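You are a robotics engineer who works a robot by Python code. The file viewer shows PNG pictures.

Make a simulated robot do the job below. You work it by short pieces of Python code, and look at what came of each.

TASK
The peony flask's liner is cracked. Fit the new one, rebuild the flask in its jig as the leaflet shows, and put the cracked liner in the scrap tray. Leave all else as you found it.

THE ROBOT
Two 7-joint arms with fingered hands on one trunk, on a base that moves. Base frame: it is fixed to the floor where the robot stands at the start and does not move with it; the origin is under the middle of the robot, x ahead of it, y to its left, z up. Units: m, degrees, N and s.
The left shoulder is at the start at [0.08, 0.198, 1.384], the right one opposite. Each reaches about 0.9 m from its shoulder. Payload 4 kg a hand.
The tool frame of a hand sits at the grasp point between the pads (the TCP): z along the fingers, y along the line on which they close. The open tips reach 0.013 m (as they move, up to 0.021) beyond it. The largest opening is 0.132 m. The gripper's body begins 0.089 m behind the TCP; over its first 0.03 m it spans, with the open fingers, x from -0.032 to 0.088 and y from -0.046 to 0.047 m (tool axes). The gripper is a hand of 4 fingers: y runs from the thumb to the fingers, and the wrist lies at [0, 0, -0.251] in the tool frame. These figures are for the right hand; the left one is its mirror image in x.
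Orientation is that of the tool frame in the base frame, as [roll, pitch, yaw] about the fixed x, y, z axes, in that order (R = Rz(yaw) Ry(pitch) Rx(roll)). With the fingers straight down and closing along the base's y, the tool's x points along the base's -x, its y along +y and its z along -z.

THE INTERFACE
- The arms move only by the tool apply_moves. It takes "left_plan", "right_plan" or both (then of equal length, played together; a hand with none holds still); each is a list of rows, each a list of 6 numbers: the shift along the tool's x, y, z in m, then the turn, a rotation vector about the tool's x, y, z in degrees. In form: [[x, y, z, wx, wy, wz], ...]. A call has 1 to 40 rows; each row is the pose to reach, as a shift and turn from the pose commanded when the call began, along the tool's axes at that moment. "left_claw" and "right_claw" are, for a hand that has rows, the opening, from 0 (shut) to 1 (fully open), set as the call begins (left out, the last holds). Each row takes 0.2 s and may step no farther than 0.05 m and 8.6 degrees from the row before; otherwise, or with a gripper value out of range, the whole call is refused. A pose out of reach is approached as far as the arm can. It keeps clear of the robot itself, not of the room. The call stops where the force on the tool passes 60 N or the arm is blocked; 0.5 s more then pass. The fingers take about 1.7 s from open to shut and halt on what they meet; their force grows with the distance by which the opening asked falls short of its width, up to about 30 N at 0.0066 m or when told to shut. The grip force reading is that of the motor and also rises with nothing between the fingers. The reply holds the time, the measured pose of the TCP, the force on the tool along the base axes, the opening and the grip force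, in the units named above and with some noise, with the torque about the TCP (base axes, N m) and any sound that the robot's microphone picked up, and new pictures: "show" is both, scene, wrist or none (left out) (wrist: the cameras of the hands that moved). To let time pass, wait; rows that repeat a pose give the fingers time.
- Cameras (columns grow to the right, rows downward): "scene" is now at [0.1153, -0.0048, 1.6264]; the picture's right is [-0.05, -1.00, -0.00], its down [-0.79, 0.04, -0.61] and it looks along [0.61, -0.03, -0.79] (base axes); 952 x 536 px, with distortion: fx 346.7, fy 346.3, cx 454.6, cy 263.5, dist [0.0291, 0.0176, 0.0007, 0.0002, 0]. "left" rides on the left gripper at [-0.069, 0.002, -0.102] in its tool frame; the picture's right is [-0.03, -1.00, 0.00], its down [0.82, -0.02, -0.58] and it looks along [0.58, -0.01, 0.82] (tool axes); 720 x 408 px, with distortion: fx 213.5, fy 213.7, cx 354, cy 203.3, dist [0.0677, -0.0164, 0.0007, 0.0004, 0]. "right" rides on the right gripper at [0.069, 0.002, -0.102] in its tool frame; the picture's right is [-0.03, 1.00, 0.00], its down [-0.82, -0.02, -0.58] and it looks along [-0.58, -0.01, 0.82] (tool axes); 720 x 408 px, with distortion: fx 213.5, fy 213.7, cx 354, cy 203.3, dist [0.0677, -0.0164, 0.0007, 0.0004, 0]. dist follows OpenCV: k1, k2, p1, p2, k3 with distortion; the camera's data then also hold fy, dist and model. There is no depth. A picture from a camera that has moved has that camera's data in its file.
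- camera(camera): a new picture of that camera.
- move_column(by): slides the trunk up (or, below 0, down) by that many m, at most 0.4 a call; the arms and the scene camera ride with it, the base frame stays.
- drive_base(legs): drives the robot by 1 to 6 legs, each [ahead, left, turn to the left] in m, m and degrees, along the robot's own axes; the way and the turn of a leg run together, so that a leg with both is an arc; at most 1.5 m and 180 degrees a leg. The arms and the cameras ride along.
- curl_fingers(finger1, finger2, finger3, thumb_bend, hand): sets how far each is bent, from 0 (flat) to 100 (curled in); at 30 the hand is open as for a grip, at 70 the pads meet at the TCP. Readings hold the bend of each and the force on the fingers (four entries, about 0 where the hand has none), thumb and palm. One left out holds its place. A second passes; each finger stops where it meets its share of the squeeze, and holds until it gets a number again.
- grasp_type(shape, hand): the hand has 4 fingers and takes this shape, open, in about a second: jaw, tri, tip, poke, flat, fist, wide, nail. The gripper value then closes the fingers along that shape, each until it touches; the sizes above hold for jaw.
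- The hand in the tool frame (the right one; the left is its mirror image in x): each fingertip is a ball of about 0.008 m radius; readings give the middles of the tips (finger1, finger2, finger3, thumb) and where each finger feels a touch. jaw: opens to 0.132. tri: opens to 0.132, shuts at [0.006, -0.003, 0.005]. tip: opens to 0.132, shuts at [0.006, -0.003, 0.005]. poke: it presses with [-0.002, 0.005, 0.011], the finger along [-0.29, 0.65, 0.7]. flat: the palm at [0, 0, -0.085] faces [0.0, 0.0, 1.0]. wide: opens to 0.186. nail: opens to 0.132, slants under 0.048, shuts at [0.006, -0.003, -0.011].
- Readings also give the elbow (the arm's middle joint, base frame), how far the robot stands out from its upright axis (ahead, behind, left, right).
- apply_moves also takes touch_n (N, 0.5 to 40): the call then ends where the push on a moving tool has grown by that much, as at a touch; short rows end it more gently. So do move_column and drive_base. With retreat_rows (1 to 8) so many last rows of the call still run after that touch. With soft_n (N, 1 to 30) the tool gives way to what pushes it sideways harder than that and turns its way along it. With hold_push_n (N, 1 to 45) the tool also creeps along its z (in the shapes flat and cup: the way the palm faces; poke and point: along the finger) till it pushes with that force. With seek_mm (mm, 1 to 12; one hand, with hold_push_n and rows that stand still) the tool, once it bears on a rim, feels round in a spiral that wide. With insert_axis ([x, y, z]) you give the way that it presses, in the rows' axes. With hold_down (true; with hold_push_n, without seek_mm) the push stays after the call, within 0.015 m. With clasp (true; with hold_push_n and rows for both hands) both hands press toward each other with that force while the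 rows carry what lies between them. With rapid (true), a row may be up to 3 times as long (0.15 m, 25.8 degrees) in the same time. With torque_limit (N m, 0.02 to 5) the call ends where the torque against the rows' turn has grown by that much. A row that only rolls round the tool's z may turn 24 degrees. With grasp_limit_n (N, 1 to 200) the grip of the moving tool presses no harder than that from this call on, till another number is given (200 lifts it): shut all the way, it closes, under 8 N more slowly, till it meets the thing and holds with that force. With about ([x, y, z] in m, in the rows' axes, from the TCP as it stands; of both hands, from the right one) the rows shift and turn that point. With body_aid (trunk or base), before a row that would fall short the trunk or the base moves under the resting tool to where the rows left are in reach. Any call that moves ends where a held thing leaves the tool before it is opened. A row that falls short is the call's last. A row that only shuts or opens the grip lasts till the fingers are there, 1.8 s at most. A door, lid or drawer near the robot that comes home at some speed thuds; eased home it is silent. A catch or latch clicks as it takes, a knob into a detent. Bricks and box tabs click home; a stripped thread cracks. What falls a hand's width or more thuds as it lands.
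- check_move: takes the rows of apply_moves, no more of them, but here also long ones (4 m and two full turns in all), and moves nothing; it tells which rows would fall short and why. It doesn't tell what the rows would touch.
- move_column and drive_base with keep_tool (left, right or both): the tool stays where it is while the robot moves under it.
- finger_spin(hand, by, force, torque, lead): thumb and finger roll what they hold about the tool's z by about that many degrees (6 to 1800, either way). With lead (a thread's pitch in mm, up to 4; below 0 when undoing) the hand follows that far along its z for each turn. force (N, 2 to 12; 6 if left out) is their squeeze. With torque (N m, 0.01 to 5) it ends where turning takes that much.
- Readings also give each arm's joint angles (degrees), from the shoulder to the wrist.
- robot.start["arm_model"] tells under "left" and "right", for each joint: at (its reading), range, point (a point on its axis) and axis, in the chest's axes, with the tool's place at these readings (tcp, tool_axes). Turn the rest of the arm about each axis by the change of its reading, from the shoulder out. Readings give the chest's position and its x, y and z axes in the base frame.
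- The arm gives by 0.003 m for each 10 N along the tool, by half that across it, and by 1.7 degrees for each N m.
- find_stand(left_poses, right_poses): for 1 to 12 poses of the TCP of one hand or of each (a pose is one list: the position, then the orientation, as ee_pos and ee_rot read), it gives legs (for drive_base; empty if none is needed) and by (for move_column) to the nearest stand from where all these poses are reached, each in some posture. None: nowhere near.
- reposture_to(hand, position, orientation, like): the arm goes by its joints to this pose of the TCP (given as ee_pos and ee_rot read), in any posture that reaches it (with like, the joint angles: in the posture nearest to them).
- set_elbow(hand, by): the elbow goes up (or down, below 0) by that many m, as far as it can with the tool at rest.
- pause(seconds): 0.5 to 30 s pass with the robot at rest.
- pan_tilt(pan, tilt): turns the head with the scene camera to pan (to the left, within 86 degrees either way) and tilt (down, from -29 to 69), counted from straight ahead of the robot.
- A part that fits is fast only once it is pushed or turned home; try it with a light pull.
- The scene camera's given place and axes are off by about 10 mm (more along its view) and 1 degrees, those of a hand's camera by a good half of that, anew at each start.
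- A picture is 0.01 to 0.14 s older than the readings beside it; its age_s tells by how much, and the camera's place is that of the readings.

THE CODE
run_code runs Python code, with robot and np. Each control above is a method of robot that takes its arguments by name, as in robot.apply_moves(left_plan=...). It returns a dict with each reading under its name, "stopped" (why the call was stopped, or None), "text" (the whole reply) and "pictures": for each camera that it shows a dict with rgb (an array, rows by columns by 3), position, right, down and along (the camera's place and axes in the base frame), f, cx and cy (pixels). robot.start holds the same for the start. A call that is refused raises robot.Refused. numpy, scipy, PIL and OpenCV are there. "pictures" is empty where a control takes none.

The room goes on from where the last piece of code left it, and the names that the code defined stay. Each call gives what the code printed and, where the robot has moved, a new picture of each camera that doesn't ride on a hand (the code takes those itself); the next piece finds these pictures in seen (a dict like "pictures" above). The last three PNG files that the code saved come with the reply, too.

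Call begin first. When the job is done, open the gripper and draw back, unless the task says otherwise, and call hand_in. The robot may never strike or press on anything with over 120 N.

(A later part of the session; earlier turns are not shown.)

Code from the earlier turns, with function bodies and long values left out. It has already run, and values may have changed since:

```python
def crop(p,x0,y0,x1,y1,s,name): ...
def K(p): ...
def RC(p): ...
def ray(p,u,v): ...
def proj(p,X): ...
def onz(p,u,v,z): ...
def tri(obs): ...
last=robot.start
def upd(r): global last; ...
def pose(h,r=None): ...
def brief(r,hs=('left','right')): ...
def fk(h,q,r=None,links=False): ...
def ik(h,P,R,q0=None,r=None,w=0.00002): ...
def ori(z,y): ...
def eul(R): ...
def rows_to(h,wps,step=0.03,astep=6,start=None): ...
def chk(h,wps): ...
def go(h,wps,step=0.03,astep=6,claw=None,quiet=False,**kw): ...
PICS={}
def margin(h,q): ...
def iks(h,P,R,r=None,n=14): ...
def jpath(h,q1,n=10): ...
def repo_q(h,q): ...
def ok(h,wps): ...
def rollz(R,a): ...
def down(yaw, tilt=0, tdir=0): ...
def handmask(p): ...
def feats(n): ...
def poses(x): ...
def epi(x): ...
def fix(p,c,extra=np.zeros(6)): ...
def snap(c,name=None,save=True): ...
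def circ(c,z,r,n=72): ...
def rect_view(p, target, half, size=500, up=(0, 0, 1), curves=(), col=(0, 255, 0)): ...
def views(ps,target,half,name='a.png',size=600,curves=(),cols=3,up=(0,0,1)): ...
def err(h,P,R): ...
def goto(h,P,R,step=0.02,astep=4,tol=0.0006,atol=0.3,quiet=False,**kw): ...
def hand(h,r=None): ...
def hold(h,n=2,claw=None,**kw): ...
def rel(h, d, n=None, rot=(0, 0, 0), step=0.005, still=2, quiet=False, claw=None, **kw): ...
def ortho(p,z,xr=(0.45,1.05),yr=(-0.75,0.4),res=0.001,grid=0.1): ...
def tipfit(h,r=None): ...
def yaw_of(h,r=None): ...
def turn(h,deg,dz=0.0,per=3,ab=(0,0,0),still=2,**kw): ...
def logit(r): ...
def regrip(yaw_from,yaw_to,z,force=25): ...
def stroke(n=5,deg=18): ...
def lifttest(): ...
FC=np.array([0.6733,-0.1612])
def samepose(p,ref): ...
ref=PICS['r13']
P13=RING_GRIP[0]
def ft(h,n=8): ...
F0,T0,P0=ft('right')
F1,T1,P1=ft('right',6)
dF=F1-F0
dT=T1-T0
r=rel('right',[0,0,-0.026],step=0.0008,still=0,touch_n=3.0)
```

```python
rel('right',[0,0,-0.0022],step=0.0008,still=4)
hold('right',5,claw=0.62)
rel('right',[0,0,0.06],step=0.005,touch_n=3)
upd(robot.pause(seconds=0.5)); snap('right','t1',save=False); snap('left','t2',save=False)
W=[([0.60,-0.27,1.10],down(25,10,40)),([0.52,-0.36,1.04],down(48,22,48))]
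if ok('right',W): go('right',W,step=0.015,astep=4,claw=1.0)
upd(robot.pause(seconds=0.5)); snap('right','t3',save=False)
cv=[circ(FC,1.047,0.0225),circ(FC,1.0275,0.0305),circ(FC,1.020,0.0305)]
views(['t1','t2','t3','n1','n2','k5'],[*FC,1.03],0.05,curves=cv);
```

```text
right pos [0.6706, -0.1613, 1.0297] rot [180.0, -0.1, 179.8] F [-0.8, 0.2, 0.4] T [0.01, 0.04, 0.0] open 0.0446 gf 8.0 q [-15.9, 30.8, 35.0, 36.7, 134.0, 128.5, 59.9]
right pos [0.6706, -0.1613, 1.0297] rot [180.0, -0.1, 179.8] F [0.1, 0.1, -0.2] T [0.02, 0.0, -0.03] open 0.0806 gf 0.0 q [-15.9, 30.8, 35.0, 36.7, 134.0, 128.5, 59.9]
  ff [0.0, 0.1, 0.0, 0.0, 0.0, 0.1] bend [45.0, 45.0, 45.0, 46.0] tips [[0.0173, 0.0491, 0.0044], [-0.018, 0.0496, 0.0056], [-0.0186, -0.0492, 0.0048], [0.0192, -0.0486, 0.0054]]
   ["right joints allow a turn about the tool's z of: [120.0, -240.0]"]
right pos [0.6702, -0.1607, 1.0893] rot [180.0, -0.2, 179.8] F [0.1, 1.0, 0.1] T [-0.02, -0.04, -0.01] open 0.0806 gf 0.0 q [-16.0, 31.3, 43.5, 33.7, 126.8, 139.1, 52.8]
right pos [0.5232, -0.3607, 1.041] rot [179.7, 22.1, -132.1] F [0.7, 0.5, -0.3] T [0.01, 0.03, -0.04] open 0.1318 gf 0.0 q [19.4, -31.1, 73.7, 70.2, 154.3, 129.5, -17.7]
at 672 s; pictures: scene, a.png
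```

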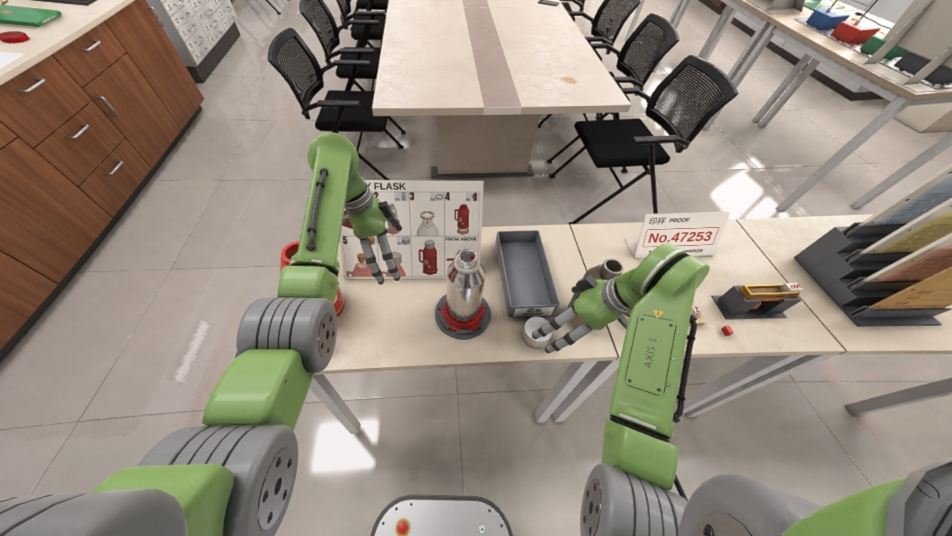

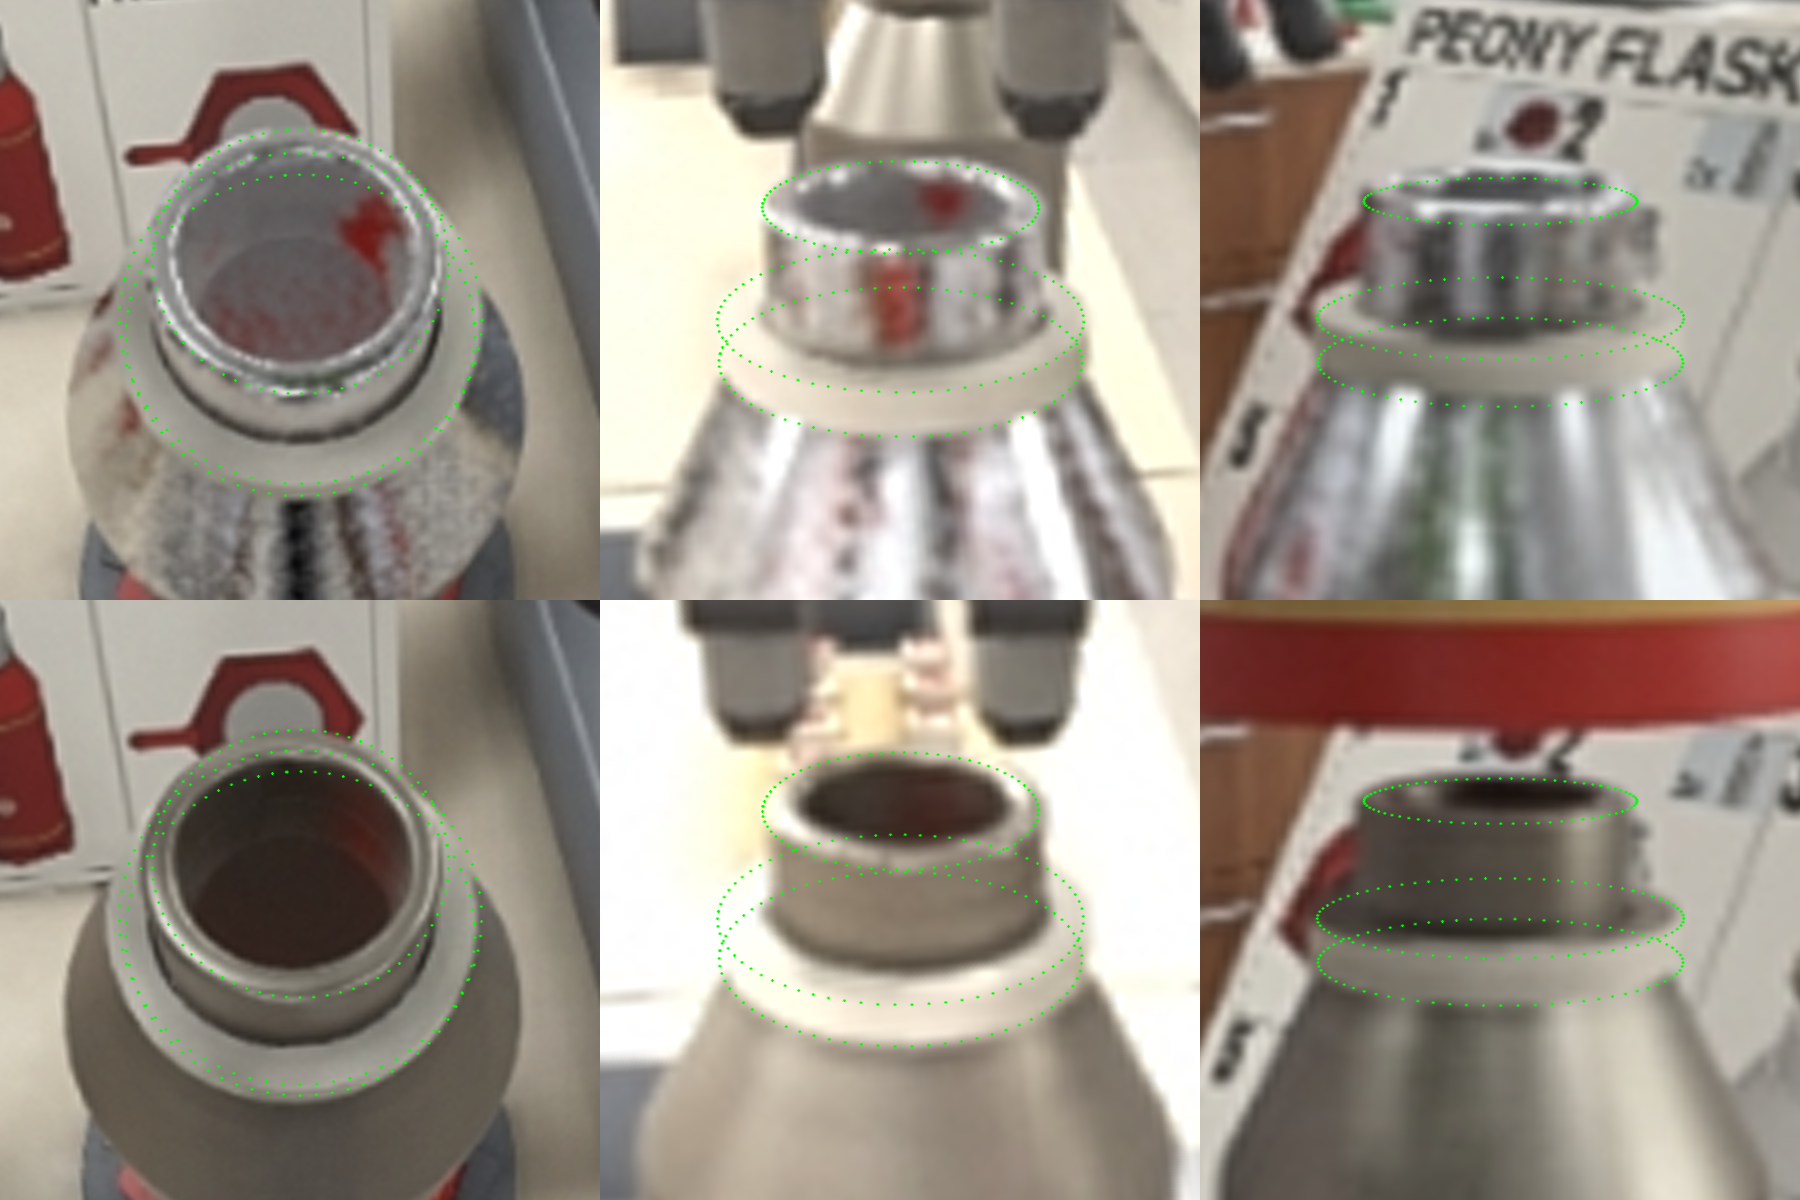

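```python
SH=np.array([0.6875,0.2415])
W1=[([0.68,0.06,1.12],down(150)),([0.68,0.12,1.12],down(240))]
W2=[([0.685,0.2,1.12],down(310)),([*SH,1.10],down(364))]
if ok('left',W1+W2):
    go('left',W1,step=0.02,astep=6); go('left',W2,step=0.02,astep=6)
goto('left',[*SH,1.08],down(364)); upd(robot.pause(seconds=0.5)); snap('left','u1'); snap('scene','u2',save=False)
cv=[circ(SH,1.029,0.032),circ(SH,0.958,0.057),circ(SH,0.78,0.057)]
views(['u1','m2','u2'],[*SH,0.99],0.09,curves=cv);
```

```text
left hand would fall short: row 20, 21, 22, 23, 24, 25, 26, 27, 28, 29 (row 20: joint 6, 7 at its end (1 is at the shoulder); short by 0.004 m and 109.0 degrees; another posture of the arm reaches the last pose; with body_aid the robot looks for a place from which the rows are in reach)
large error [0.0065 0.0792 0.0071] [  4.2029  -4.1896 -31.7877]
left pos [0.681, 0.1623, 1.0729] rot [-177.5, -5.3, -144.3] F [0.3, 0.0, 0.3] T [0.03, 0.06, 0.0] open 0.1314 gf 0.1 q [10.8, 48.4, 0.2, 64.6, 74.8, -159.2, -172.8]
at 677 s; pictures: scene, u1.png, a.png
```

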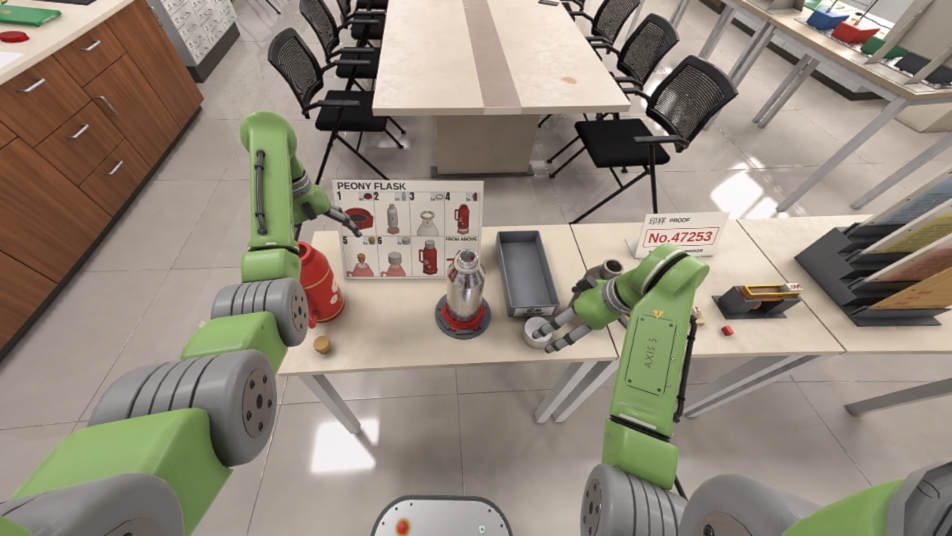

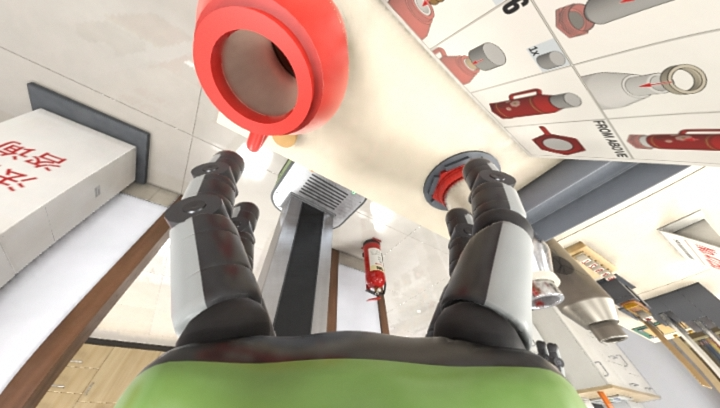

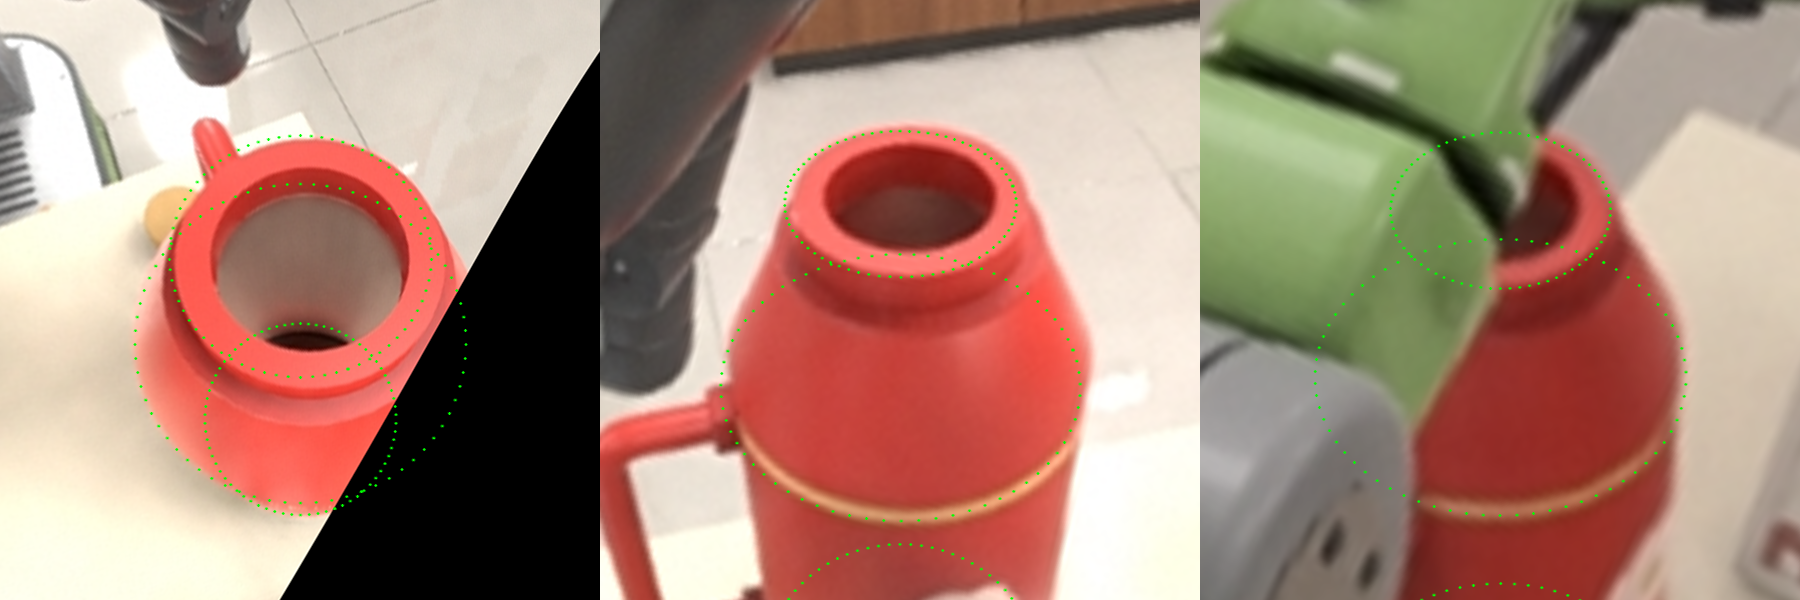

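```python
r=robot.check_move(left_plan=[[0,0,0,0,0,0]]); print(r['text'])
P_,R_=pose('left'); print([np.round(P_+R_.apply(t),3) for t in last['left_fingertips']])
print(last['left_elbow'],last['chest position'])
```

```text
every row is in reach
left fingertips at the last pose, as now bent (base frame): [[0.652, 0.233, 1.066], [0.623, 0.213, 1.07], [0.709, 0.093, 1.076], [0.739, 0.114, 1.073]]
[array([0.652, 0.232, 1.063]), array([0.623, 0.211, 1.067]), array([0.71 , 0.091, 1.073]), array([0.739, 0.114, 1.069])]
[0.3996, 0.131, 1.2364] [0.0521, -0.1177, 1.4335]
at 677 s; pictures: scene
```

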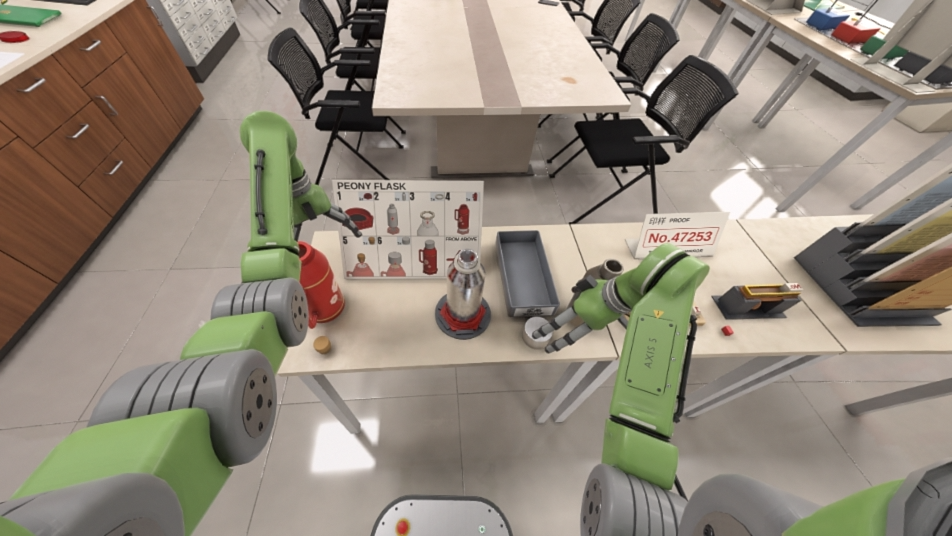

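```python
_go=go
def go(h,wps,step=0.03,astep=6,claw=None,quiet=False,**kw):
    rows=rows_to(h,wps,step,astep)
    t=robot.check_move(**{h+'_plan':rows})['text'].split('\n')[0]
    assert t.startswith('every'),t
    return _go(h,wps,step,astep,claw,quiet,**kw)
go('left',[([0.69,0.11,1.10],down(75))],step=0.01,astep=4)
go('left',[([0.69,0.11,1.10],down(200))],step=0.02,astep=6)
go('left',[([0.69,0.14,1.10],down(300))],step=0.02,astep=6)
SH=np.array([0.6885,0.242])
goto('left',[*SH,1.08],down(364),step=0.015); upd(robot.pause(seconds=0.5)); snap('left','u1'); snap('scene','u2',save=False)
cv=[circ(SH,1.029,0.032),circ(SH,0.958,0.057)]
views(['u1','m1'],[*SH,0.99],0.09,curves=cv,size=700);
```

```text
left pos [0.6893, 0.1114, 1.104] rot [-179.8, 0.1, -105.1] F [-0.3, -0.3, -0.2] T [-0.03, -0.01, -0.04] open 0.1314 gf 0.1 q [3.3, 39.4, 19.8, 58.2, 70.5, -159.9, -127.7]
left pos [0.6886, 0.1096, 1.0982] rot [-179.9, 0.2, 19.8] F [0.3, 0.9, 0.0] T [0.02, 0.0, -0.04] open 0.1314 gf 0.0 q [3.0, 30.0, 52.1, 24.2, 50.6, -135.5, -22.2]
left pos [0.6905, 0.1398, 1.101] rot [-179.7, 0.2, 120.4] F [0.5, -0.3, -0.7] T [-0.02, -0.02, 0.04] open 0.1314 gf 0.0 q [6.3, 31.7, 58.6, 12.5, 46.6, -129.0, 70.6]
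left pos [0.6897, 0.2411, 1.0803] rot [179.9, 0.2, -176.1] F [-0.8, -0.4, -0.7] T [-0.01, 0.01, -0.01] open 0.1314 gf 0.0 q [16.2, 37.3, 51.2, 13.0, 44.3, -126.0, 122.4]
at 695 s; pictures: scene, u1.png, a.png
```

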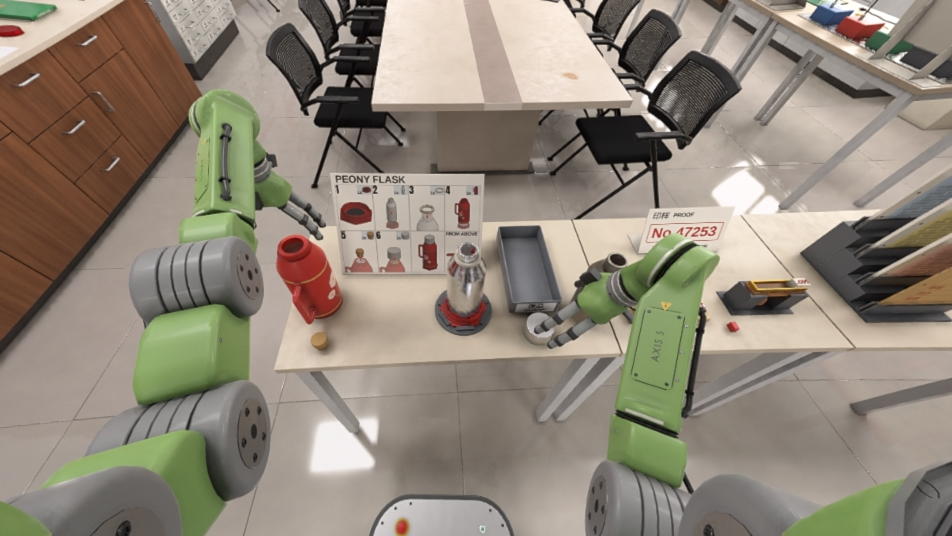

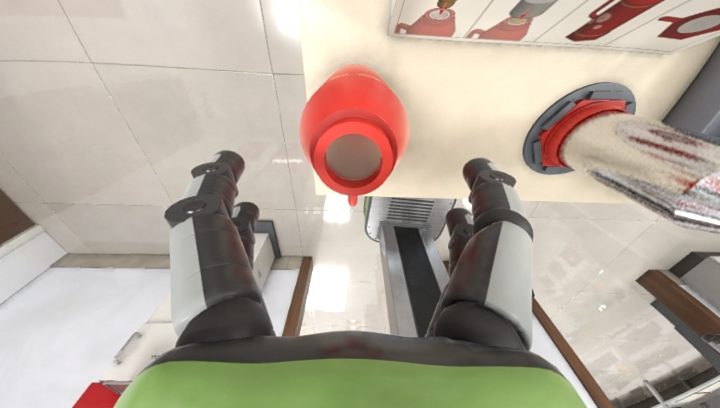

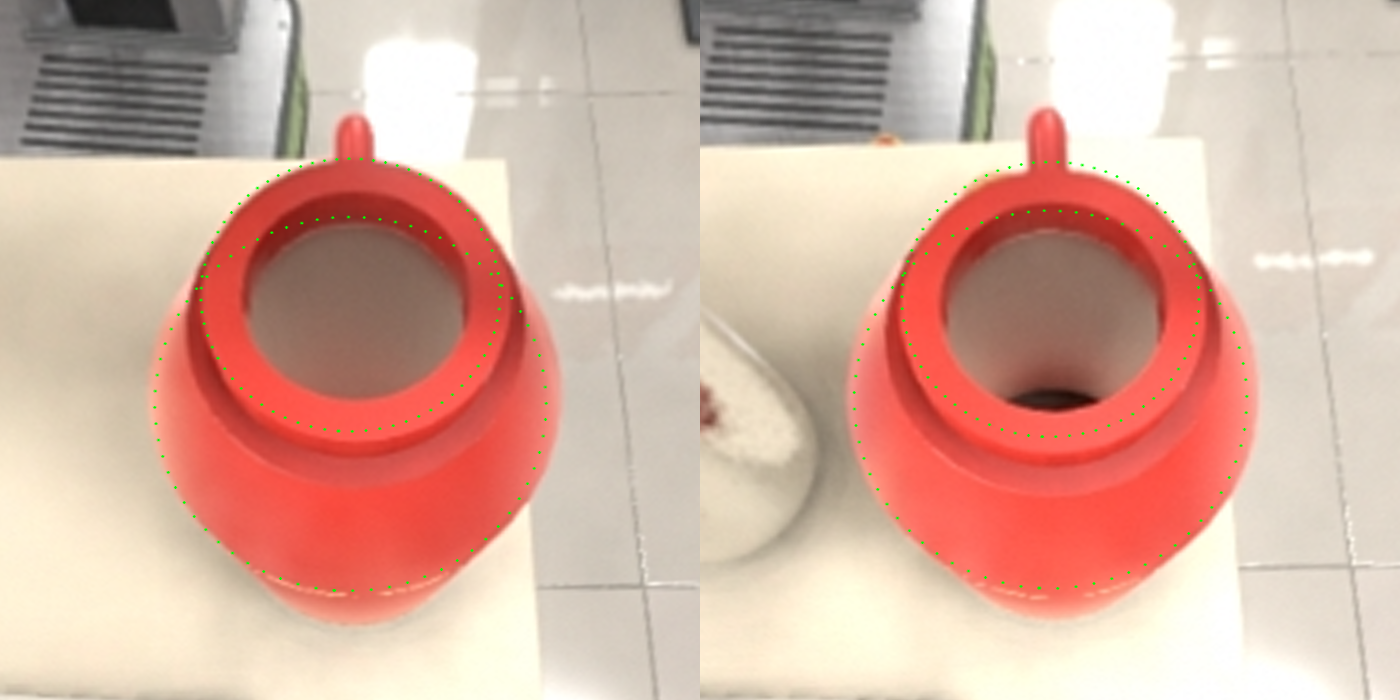

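```python
SH=np.array([0.690,0.243])
goto('left',[*SH,1.01],down(364),step=0.008,touch_n=3)
r=goto('left',[*SH,0.962],down(364),step=0.005,touch_n=3); assert not r['stopped']
hold('left',10,claw=0,grasp_limit_n=25); AB=tipfit('left'); AB[2]=0
SH_GRIP=pose('left')
r=rel('left',[0,0,0.01],step=0.002,still=4,touch_n=8)
goto('left',[*SH,1.12],down(364),step=0.01)
r=upd(robot.move_column(by=max(0.0,last['trunk travel left (down, up)'][1]-0.002))); print(r['chest position'])
go('left',[([0.70,0.245,1.245],down(364))],step=0.012)
go('left',[([0.715,0.10,1.25],down(335)),([0.705,-0.05,1.25],down(310))],step=0.015,astep=4)
goto('left',[*FC,1.245],down(296),step=0.012); hand('left'); AB=tipfit('left'); AB[2]=0
upd(robot.pause(seconds=1.0)); snap('right','v1'); snap('scene','v2',save=False)
P_,R_=pose('left')
cv=[circ(FC,P_[2]-0.182,0.057),circ(FC,P_[2]-0.12,0.057),circ(FC,1.047,0.0225)]
views(['v1','v2'],[*FC,1.07],0.09,size=800,curves=cv);
```

```text
left pos [0.6877, 0.243, 1.0103] rot [-179.8, 0.2, -175.9] F [-0.8, 0.2, 0.3] T [0.0, -0.01, 0.0] open 0.1314 gf 0.0 q [16.5, 36.7, 41.9, 15.7, 38.5, -115.2, 115.9]
left pos [0.69, 0.242, 0.9609] rot [179.9, -0.1, -176.0] F [0.4, -0.9, -0.6] T [-0.01, 0.0, -0.01] open 0.1314 gf 0.1 q [16.3, 39.3, 32.5, 16.1, 33.8, -106.6, 111.8]
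left pos [0.69, 0.2423, 0.9612] rot [-180.0, 0.0, -176.0] F [-0.4, 0.3, 0.7] T [-0.01, -0.01, -0.01] open 0.1009 gf 24.7 q [16.3, 39.3, 32.5, 16.1, 33.9, -106.6, 111.7]
  ff [22.7, 22.3, 21.6, 0.0, 22.4, 0.1] bend [40.0, 40.0, 39.0, 41.0] tips [[-0.0178, 0.058, 0.0049], [0.0178, 0.0577, 0.0058], [0.0174, -0.0581, 0.0057], [-0.0189, -0.0576, 0.0061]]
   ["left joints allow a turn about the tool's z of: [290.0, -60.0]"]
  tip circle (tool) [-0.0002 -0.0001  0.0056] r 0.0606 world [0.6902 0.2423 0.9556]
left pos [0.6882, 0.2433, 0.9705] rot [179.9, 0.0, -176.0] F [-0.2, -0.2, -3.2] T [0.02, -0.03, -0.01] open 0.1009 gf 24.9 q [16.5, 38.1, 35.2, 16.0, 34.7, -108.4, 112.5]
left pos [0.6887, 0.2429, 1.1191] rot [179.7, 0.3, -176.0] F [-0.4, -0.3, -2.6] T [-0.01, -0.02, 0.01] open 0.1003 gf 25.2 q [16.2, 40.9, 56.1, 6.4, 46.2, -129.0, 124.3]
[0.0524, -0.1165, 1.4262]
left pos [0.7007, 0.2434, 1.2454] rot [179.7, 0.1, -175.9] F [0.3, 0.2, -2.3] T [0.0, -0.02, 0.01] open 0.1003 gf 25.5 q [16.1, 58.7, 47.5, 7.2, 60.8, -149.0, 139.0]
left pos [0.7051, -0.0487, 1.2514] rot [-179.8, 0.2, 129.9] F [0.2, 0.8, -2.0] T [-0.01, 0.0, -0.01] open 0.1003 gf 25.3 q [-12.4, 59.1, 46.5, 10.3, 67.3, -156.0, 119.7]
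left pos [0.6722, -0.16, 1.2469] rot [180.0, 0.0, 116.4] F [-0.5, 0.3, -2.2] T [-0.02, -0.01, -0.02] open 0.1003 gf 25.2 q [-23.8, 59.9, 44.7, 11.2, 66.4, -155.5, 116.8]
  ff [23.2, 23.1, 22.4, 0.0, 23.7, 0.0] bend [40.0, 40.0, 39.0, 41.0] tips [[-0.0184, 0.0583, 0.006], [0.0178, 0.0577, 0.0058], [0.0174, -0.0581, 0.0057], [-0.0189, -0.0576, 0.0061]]
   ["left joints allow a turn about the tool's z of: [290.0, -60.0]"]
  tip circle (tool) [-0.0006  0.0001  0.0059] r 0.0607 world [ 0.6725 -0.1605  1.241 ]
at 728 s; pictures: scene, v1.png, a.png
```

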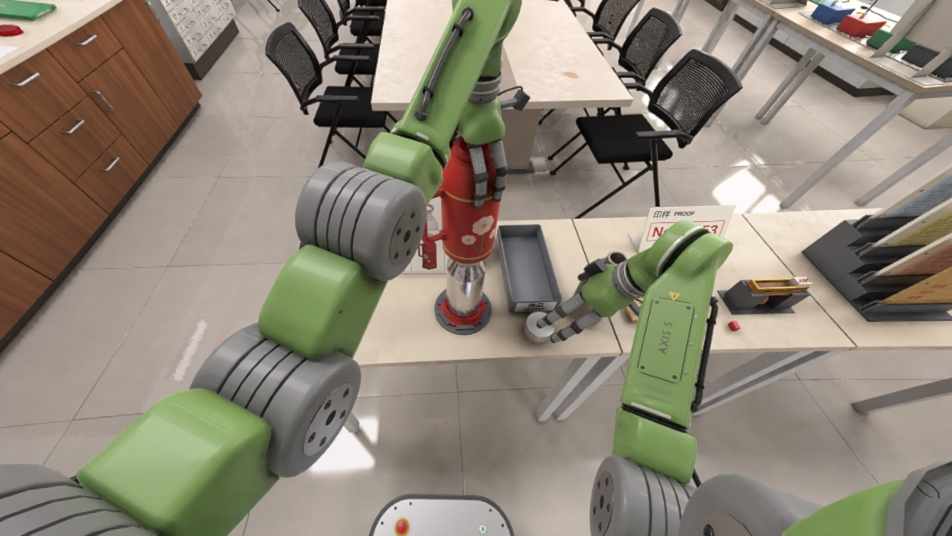

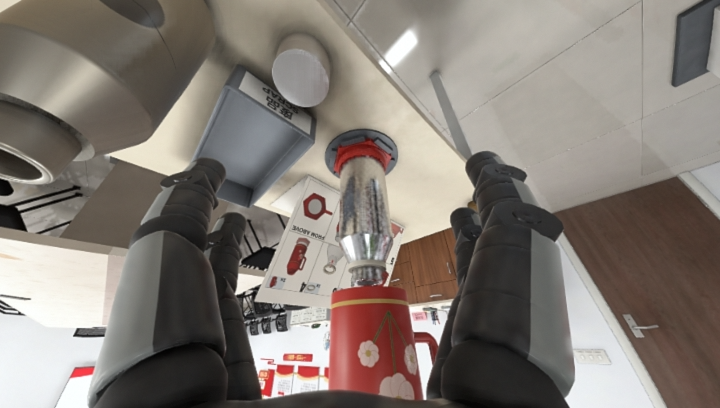

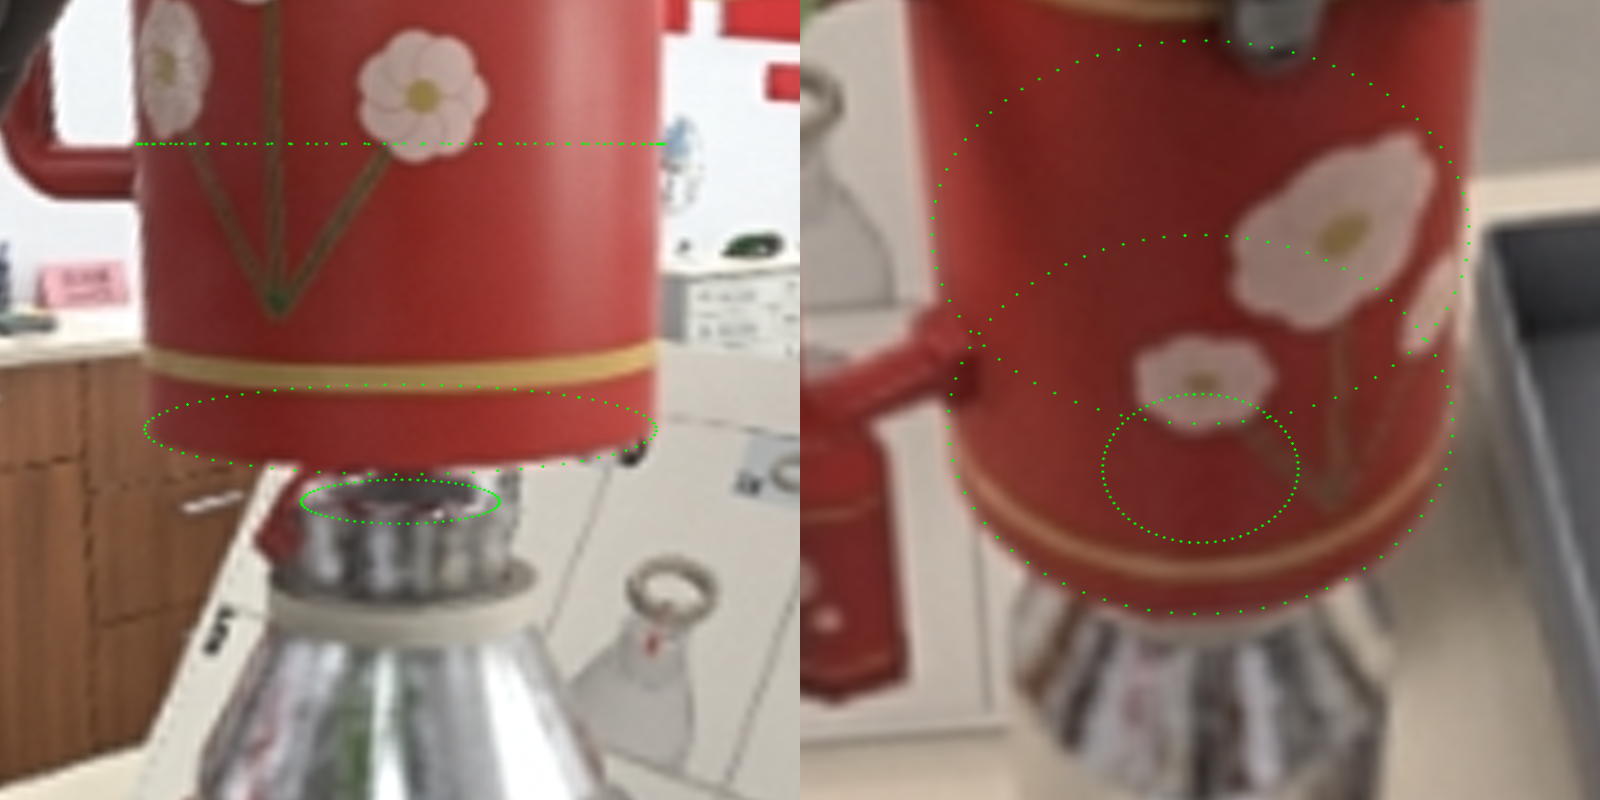

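```python
r=rel('left',[0,0,-0.10],step=0.004,touch_n=2.5); assert not r['stopped']
r=goto('left',[*FC,1.06],down(296),step=0.004,touch_n=2.5); assert not r['stopped']
go('right',[([0.525,-0.345,0.96],down(48,15,48)),([0.5284,-0.3312,0.8934],down(48,12,48))],step=0.015)
r=goto('left',[*FC,1.012],down(296),step=0.002,touch_n=2.5)
upd(robot.pause(seconds=0.5)); snap('right','v3',save=False); snap('scene','v4',save=False); snap('left','v5')
P_,R_=pose('left')
cv=[circ(FC,P_[2]-0.1815,0.057),circ(FC,0.818,0.052)]
views(['v3','v4'],[*FC,0.82],0.085,size=800,curves=cv);
```

```text
left pos [0.6725, -0.1605, 1.1449] rot [180.0, 0.0, 116.4] F [0.3, 0.3, -1.5] T [-0.04, 0.02, 0.01] open 0.1003 gf 25.3 q [-23.7, 47.4, 40.2, 23.8, 57.4, -144.6, 107.7]
left pos [0.6729, -0.1607, 1.0588] rot [180.0, -0.1, 115.9] F [0.3, -1.0, -2.8] T [-0.02, -0.02, 0.01] open 0.1003 gf 24.8 q [-23.8, 43.6, 30.5, 30.1, 47.7, -131.1, 97.6]
right pos [0.5274, -0.3315, 0.8962] rot [-179.9, 12.4, -131.6] F [-1.0, 0.3, 0.9] T [0.0, -0.02, 0.0] open 0.1318 gf 0.1 q [8.6, -26.5, 64.9, 57.8, 155.5, 108.4, -1.3]
left pos [0.6732, -0.1638, 1.0123] rot [-179.8, -0.2, 115.9] F [-0.2, 0.0, -2.1] T [0.0, 0.01, -0.03] open 0.1003 gf 25.1 q [-24.0, 44.3, 23.7, 30.5, 42.0, -122.0, 92.2]
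at 751 s; pictures: scene, v5.png, a.png
```

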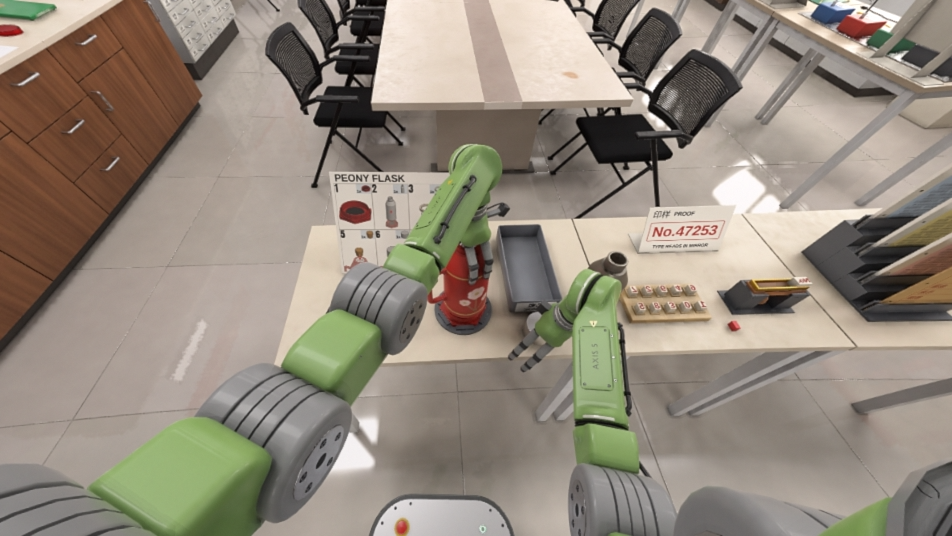

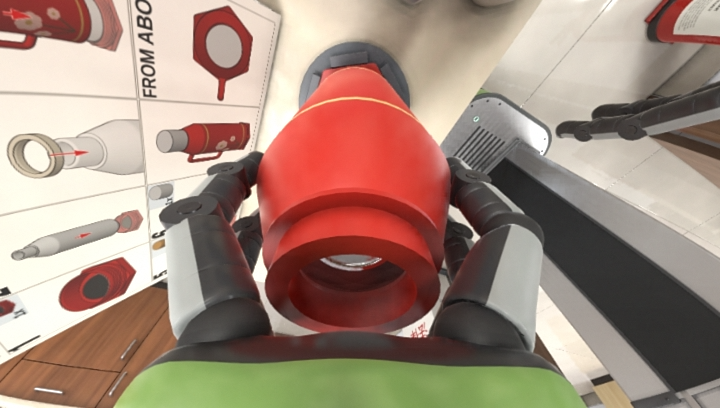

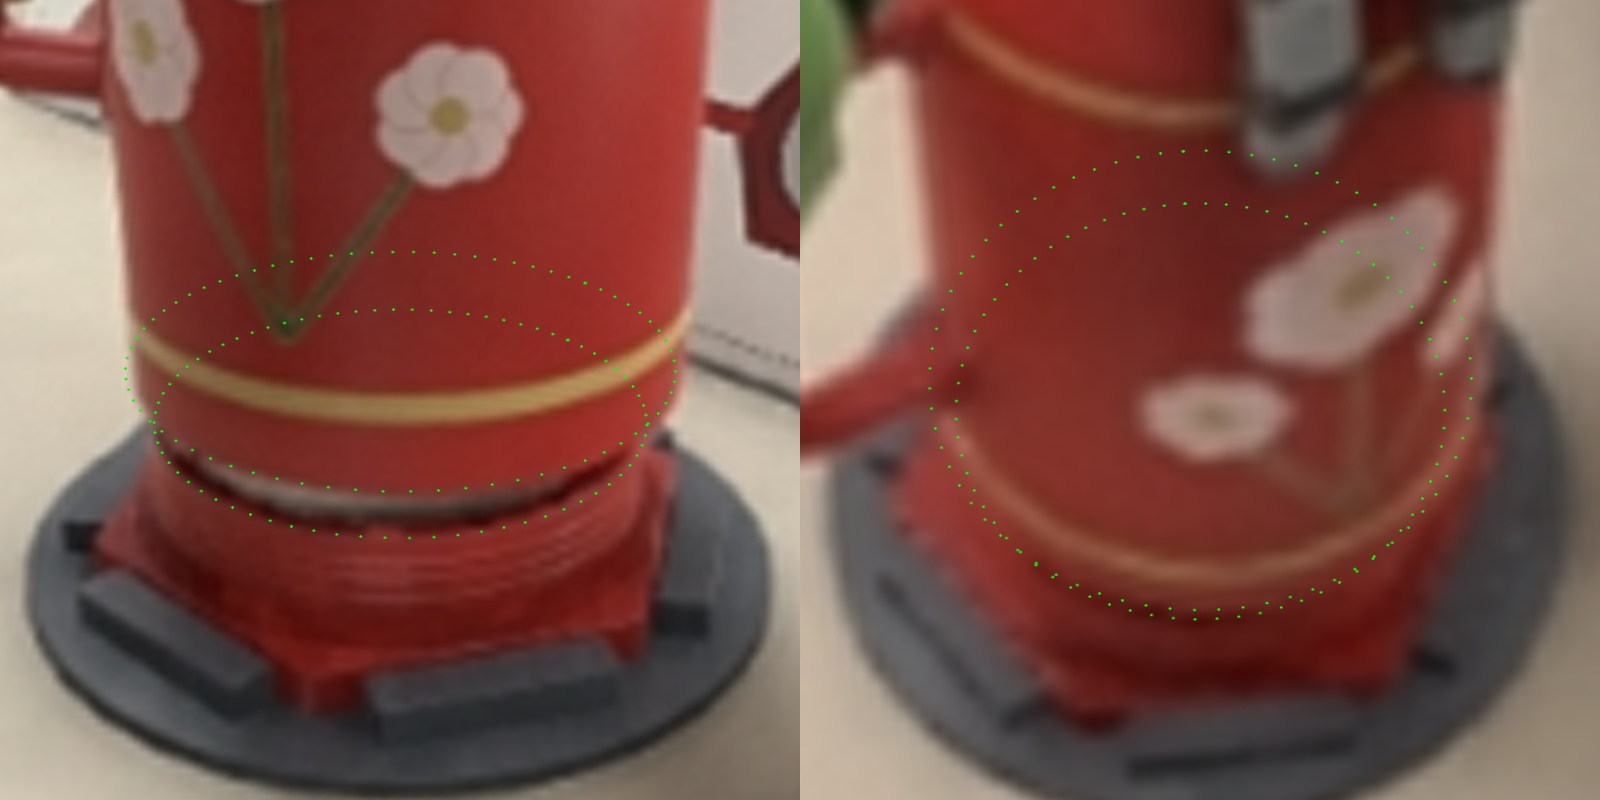

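```python
rel('left',[-0.0004,0.002,0],step=0.001,still=4)
snap('right','v6',save=False)
r=rel('left',[0,0,-0.028],step=0.0008,still=0,touch_n=3.0)
hold('left',4)
snap('right','v7',save=False); snap('left','v8')
P_,R_=pose('left')
views(['v6','v7'],[*FC,0.82],0.085,size=800,curves=[circ(FC,P_[2]-0.1815,0.057)]);
```

```text
left pos [0.6729, -0.1605, 1.0118] rot [-179.8, -0.2, 115.9] F [-0.1, 0.7, -3.0] T [-0.04, 0.0, 0.04] open 0.1003 gf 24.9 q [-23.9, 43.5, 24.4, 30.8, 42.3, -122.5, 92.3]
STOPPED: stopped in row 32 (left hand): the force on the tool changed by as much as was asked; the commanded pose now lies on the row's line, as far along as the tool got
left pos [0.6731, -0.1618, 0.9888] rot [-179.9, -0.3, 115.9] F [0.9, -1.2, -2.0] T [0.02, -0.04, -0.02] open 0.1004 gf 24.8 q [-23.9, 44.4, 20.9, 30.4, 39.5, -117.8, 89.6]
left pos [0.6731, -0.1617, 0.9889] rot [-179.9, -0.3, 115.9] F [0.4, -1.3, -2.3] T [0.05, -0.04, -0.04] open 0.1003 gf 24.6 q [-23.9, 44.4, 20.8, 30.4, 39.5, -117.8, 89.6]
  ff [23.6, 23.0, 22.3, 0.0, 24.8, 0.0] bend [40.0, 40.0, 39.0, 41.0] tips [[-0.0184, 0.0583, 0.006], [0.0178, 0.0577, 0.0058], [0.0183, -0.0594, 0.0058], [-0.0189, -0.0576, 0.0061]]
   ["left joints allow a turn about the tool's z of: [260.0, -90.0]"]
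at 760 s; pictures: scene, v8.png, a.png
```

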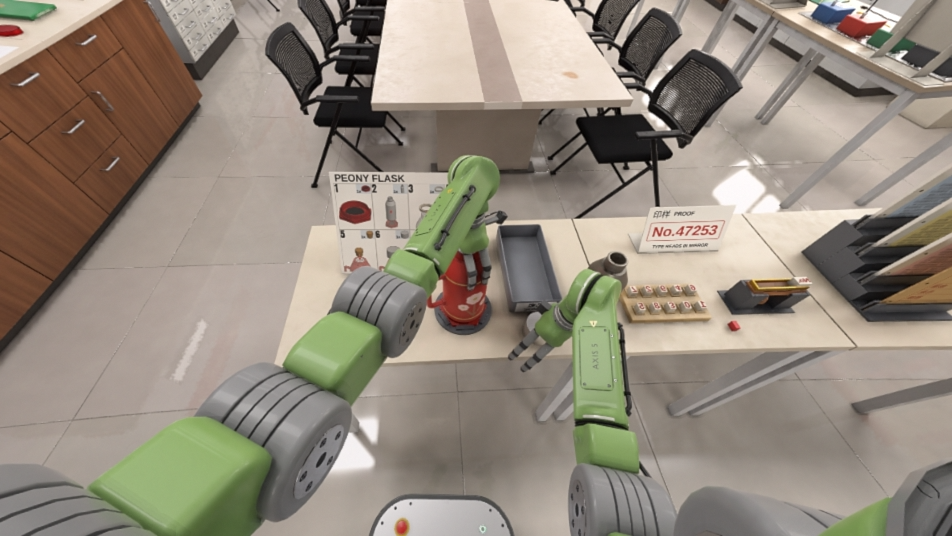

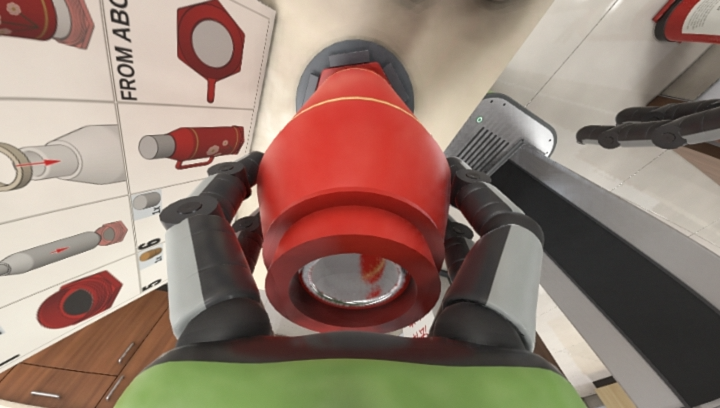

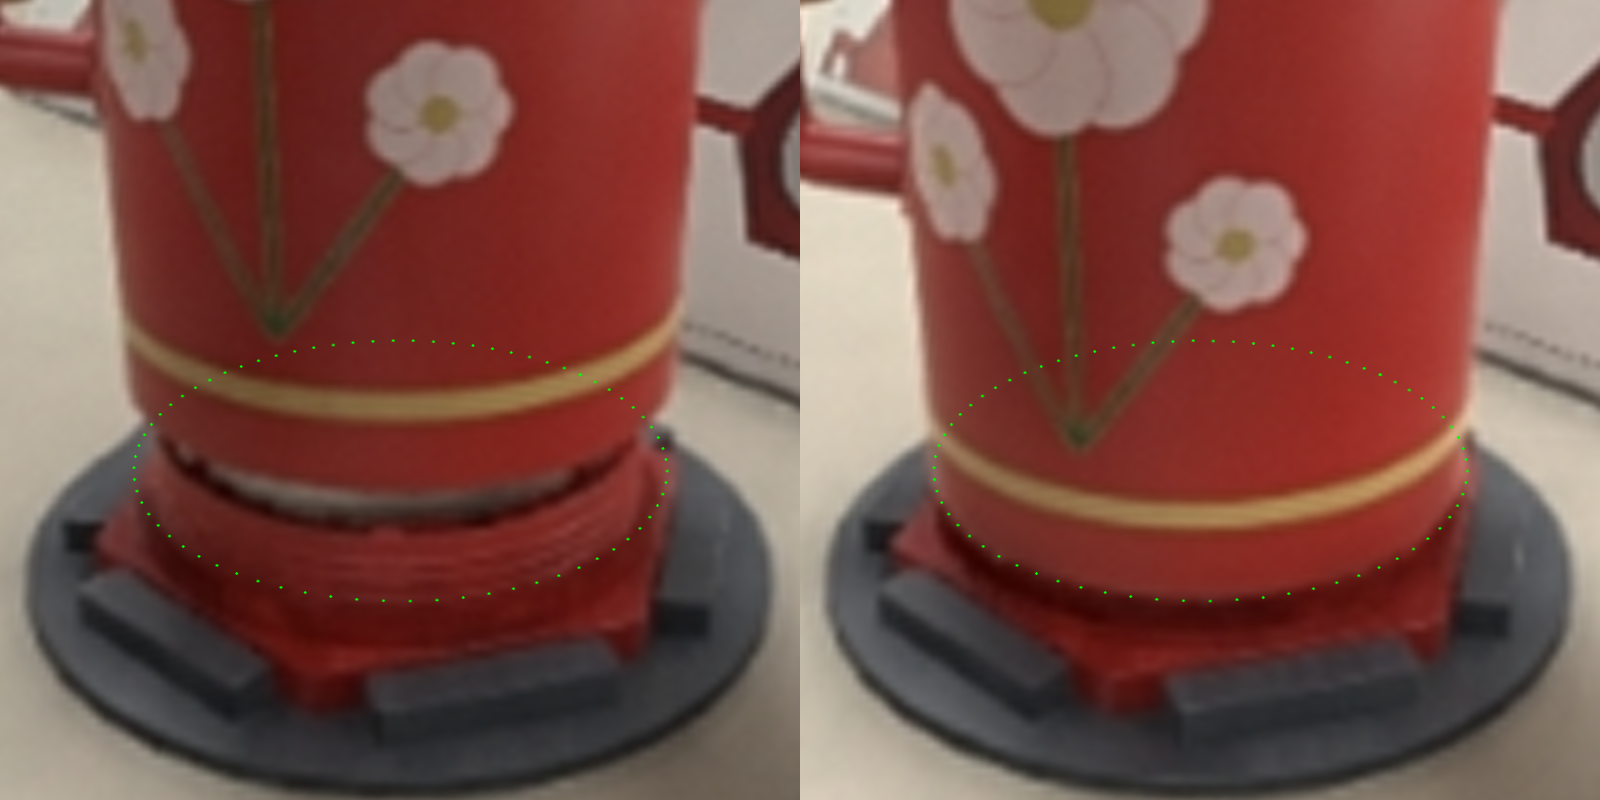

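```python
def screw(n,deg=18,Ft=2.0,tl=0.5):
    for k in range(n):
        F=last['left_contact_force'][2]
        dz=float(np.clip(-0.0002*deg/18+(F-Ft)*0.00018,-0.001,0.0008))
        r=turn('left',-deg,dz=dz,per=4,ab=AB,still=4,torque_limit=tl); logit(r)
        if r['stopped'] or abs(r['left_wrist_torque'][2])>tl: return False
    return True
rel('left',[0,0,-0.0012],step=0.001,still=4)
screw(6)
snap('right','w1',save=False); snap('left','w2')
views(['v7','w1'],[*FC,0.82],0.085,size=700);
```

```text
left pos [0.6734, -0.1618, 0.9886] rot [-179.9, -0.3, 115.9] F [-1.0, -1.4, 2.7] T [0.02, -0.02, 0.0] open 0.1003 gf 25.0 q [-23.9, 45.0, 20.3, 30.0, 39.3, -117.3, 89.3]
yaw 278.0 pos [0.6738, -0.1611, 0.9878] F [-1.7, -1.9, 3.1] T [0.07, -0.03, 0.03] j7 71.7 [] 
yaw 259.8 pos [0.6736, -0.1609, 0.9876] F [-0.4, -2.4, 2.1] T [0.02, -0.01, 0.12] j7 53.9 [] 
yaw 242.0 pos [0.6736, -0.1611, 0.9875] F [-1.3, -2.0, 1.2] T [0.06, 0.0, 0.06] j7 36.5 [] 
yaw 224.0 pos [0.6744, -0.1612, 0.989] F [-0.2, -2.5, 2.0] T [-0.05, -0.1, 0.05] j7 18.8 [] 
yaw 205.9 pos [0.6745, -0.1615, 0.9886] F [-1.7, -1.7, 4.0] T [0.02, 0.04, 0.08] j7 0.7 [] 
yaw 188.1 pos [0.6744, -0.1617, 0.9885] F [-2.8, 0.6, 2.4] T [-0.01, -0.04, 0.0] j7 -16.9 []
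at 773 s; pictures: scene, w2.png, a.png
```

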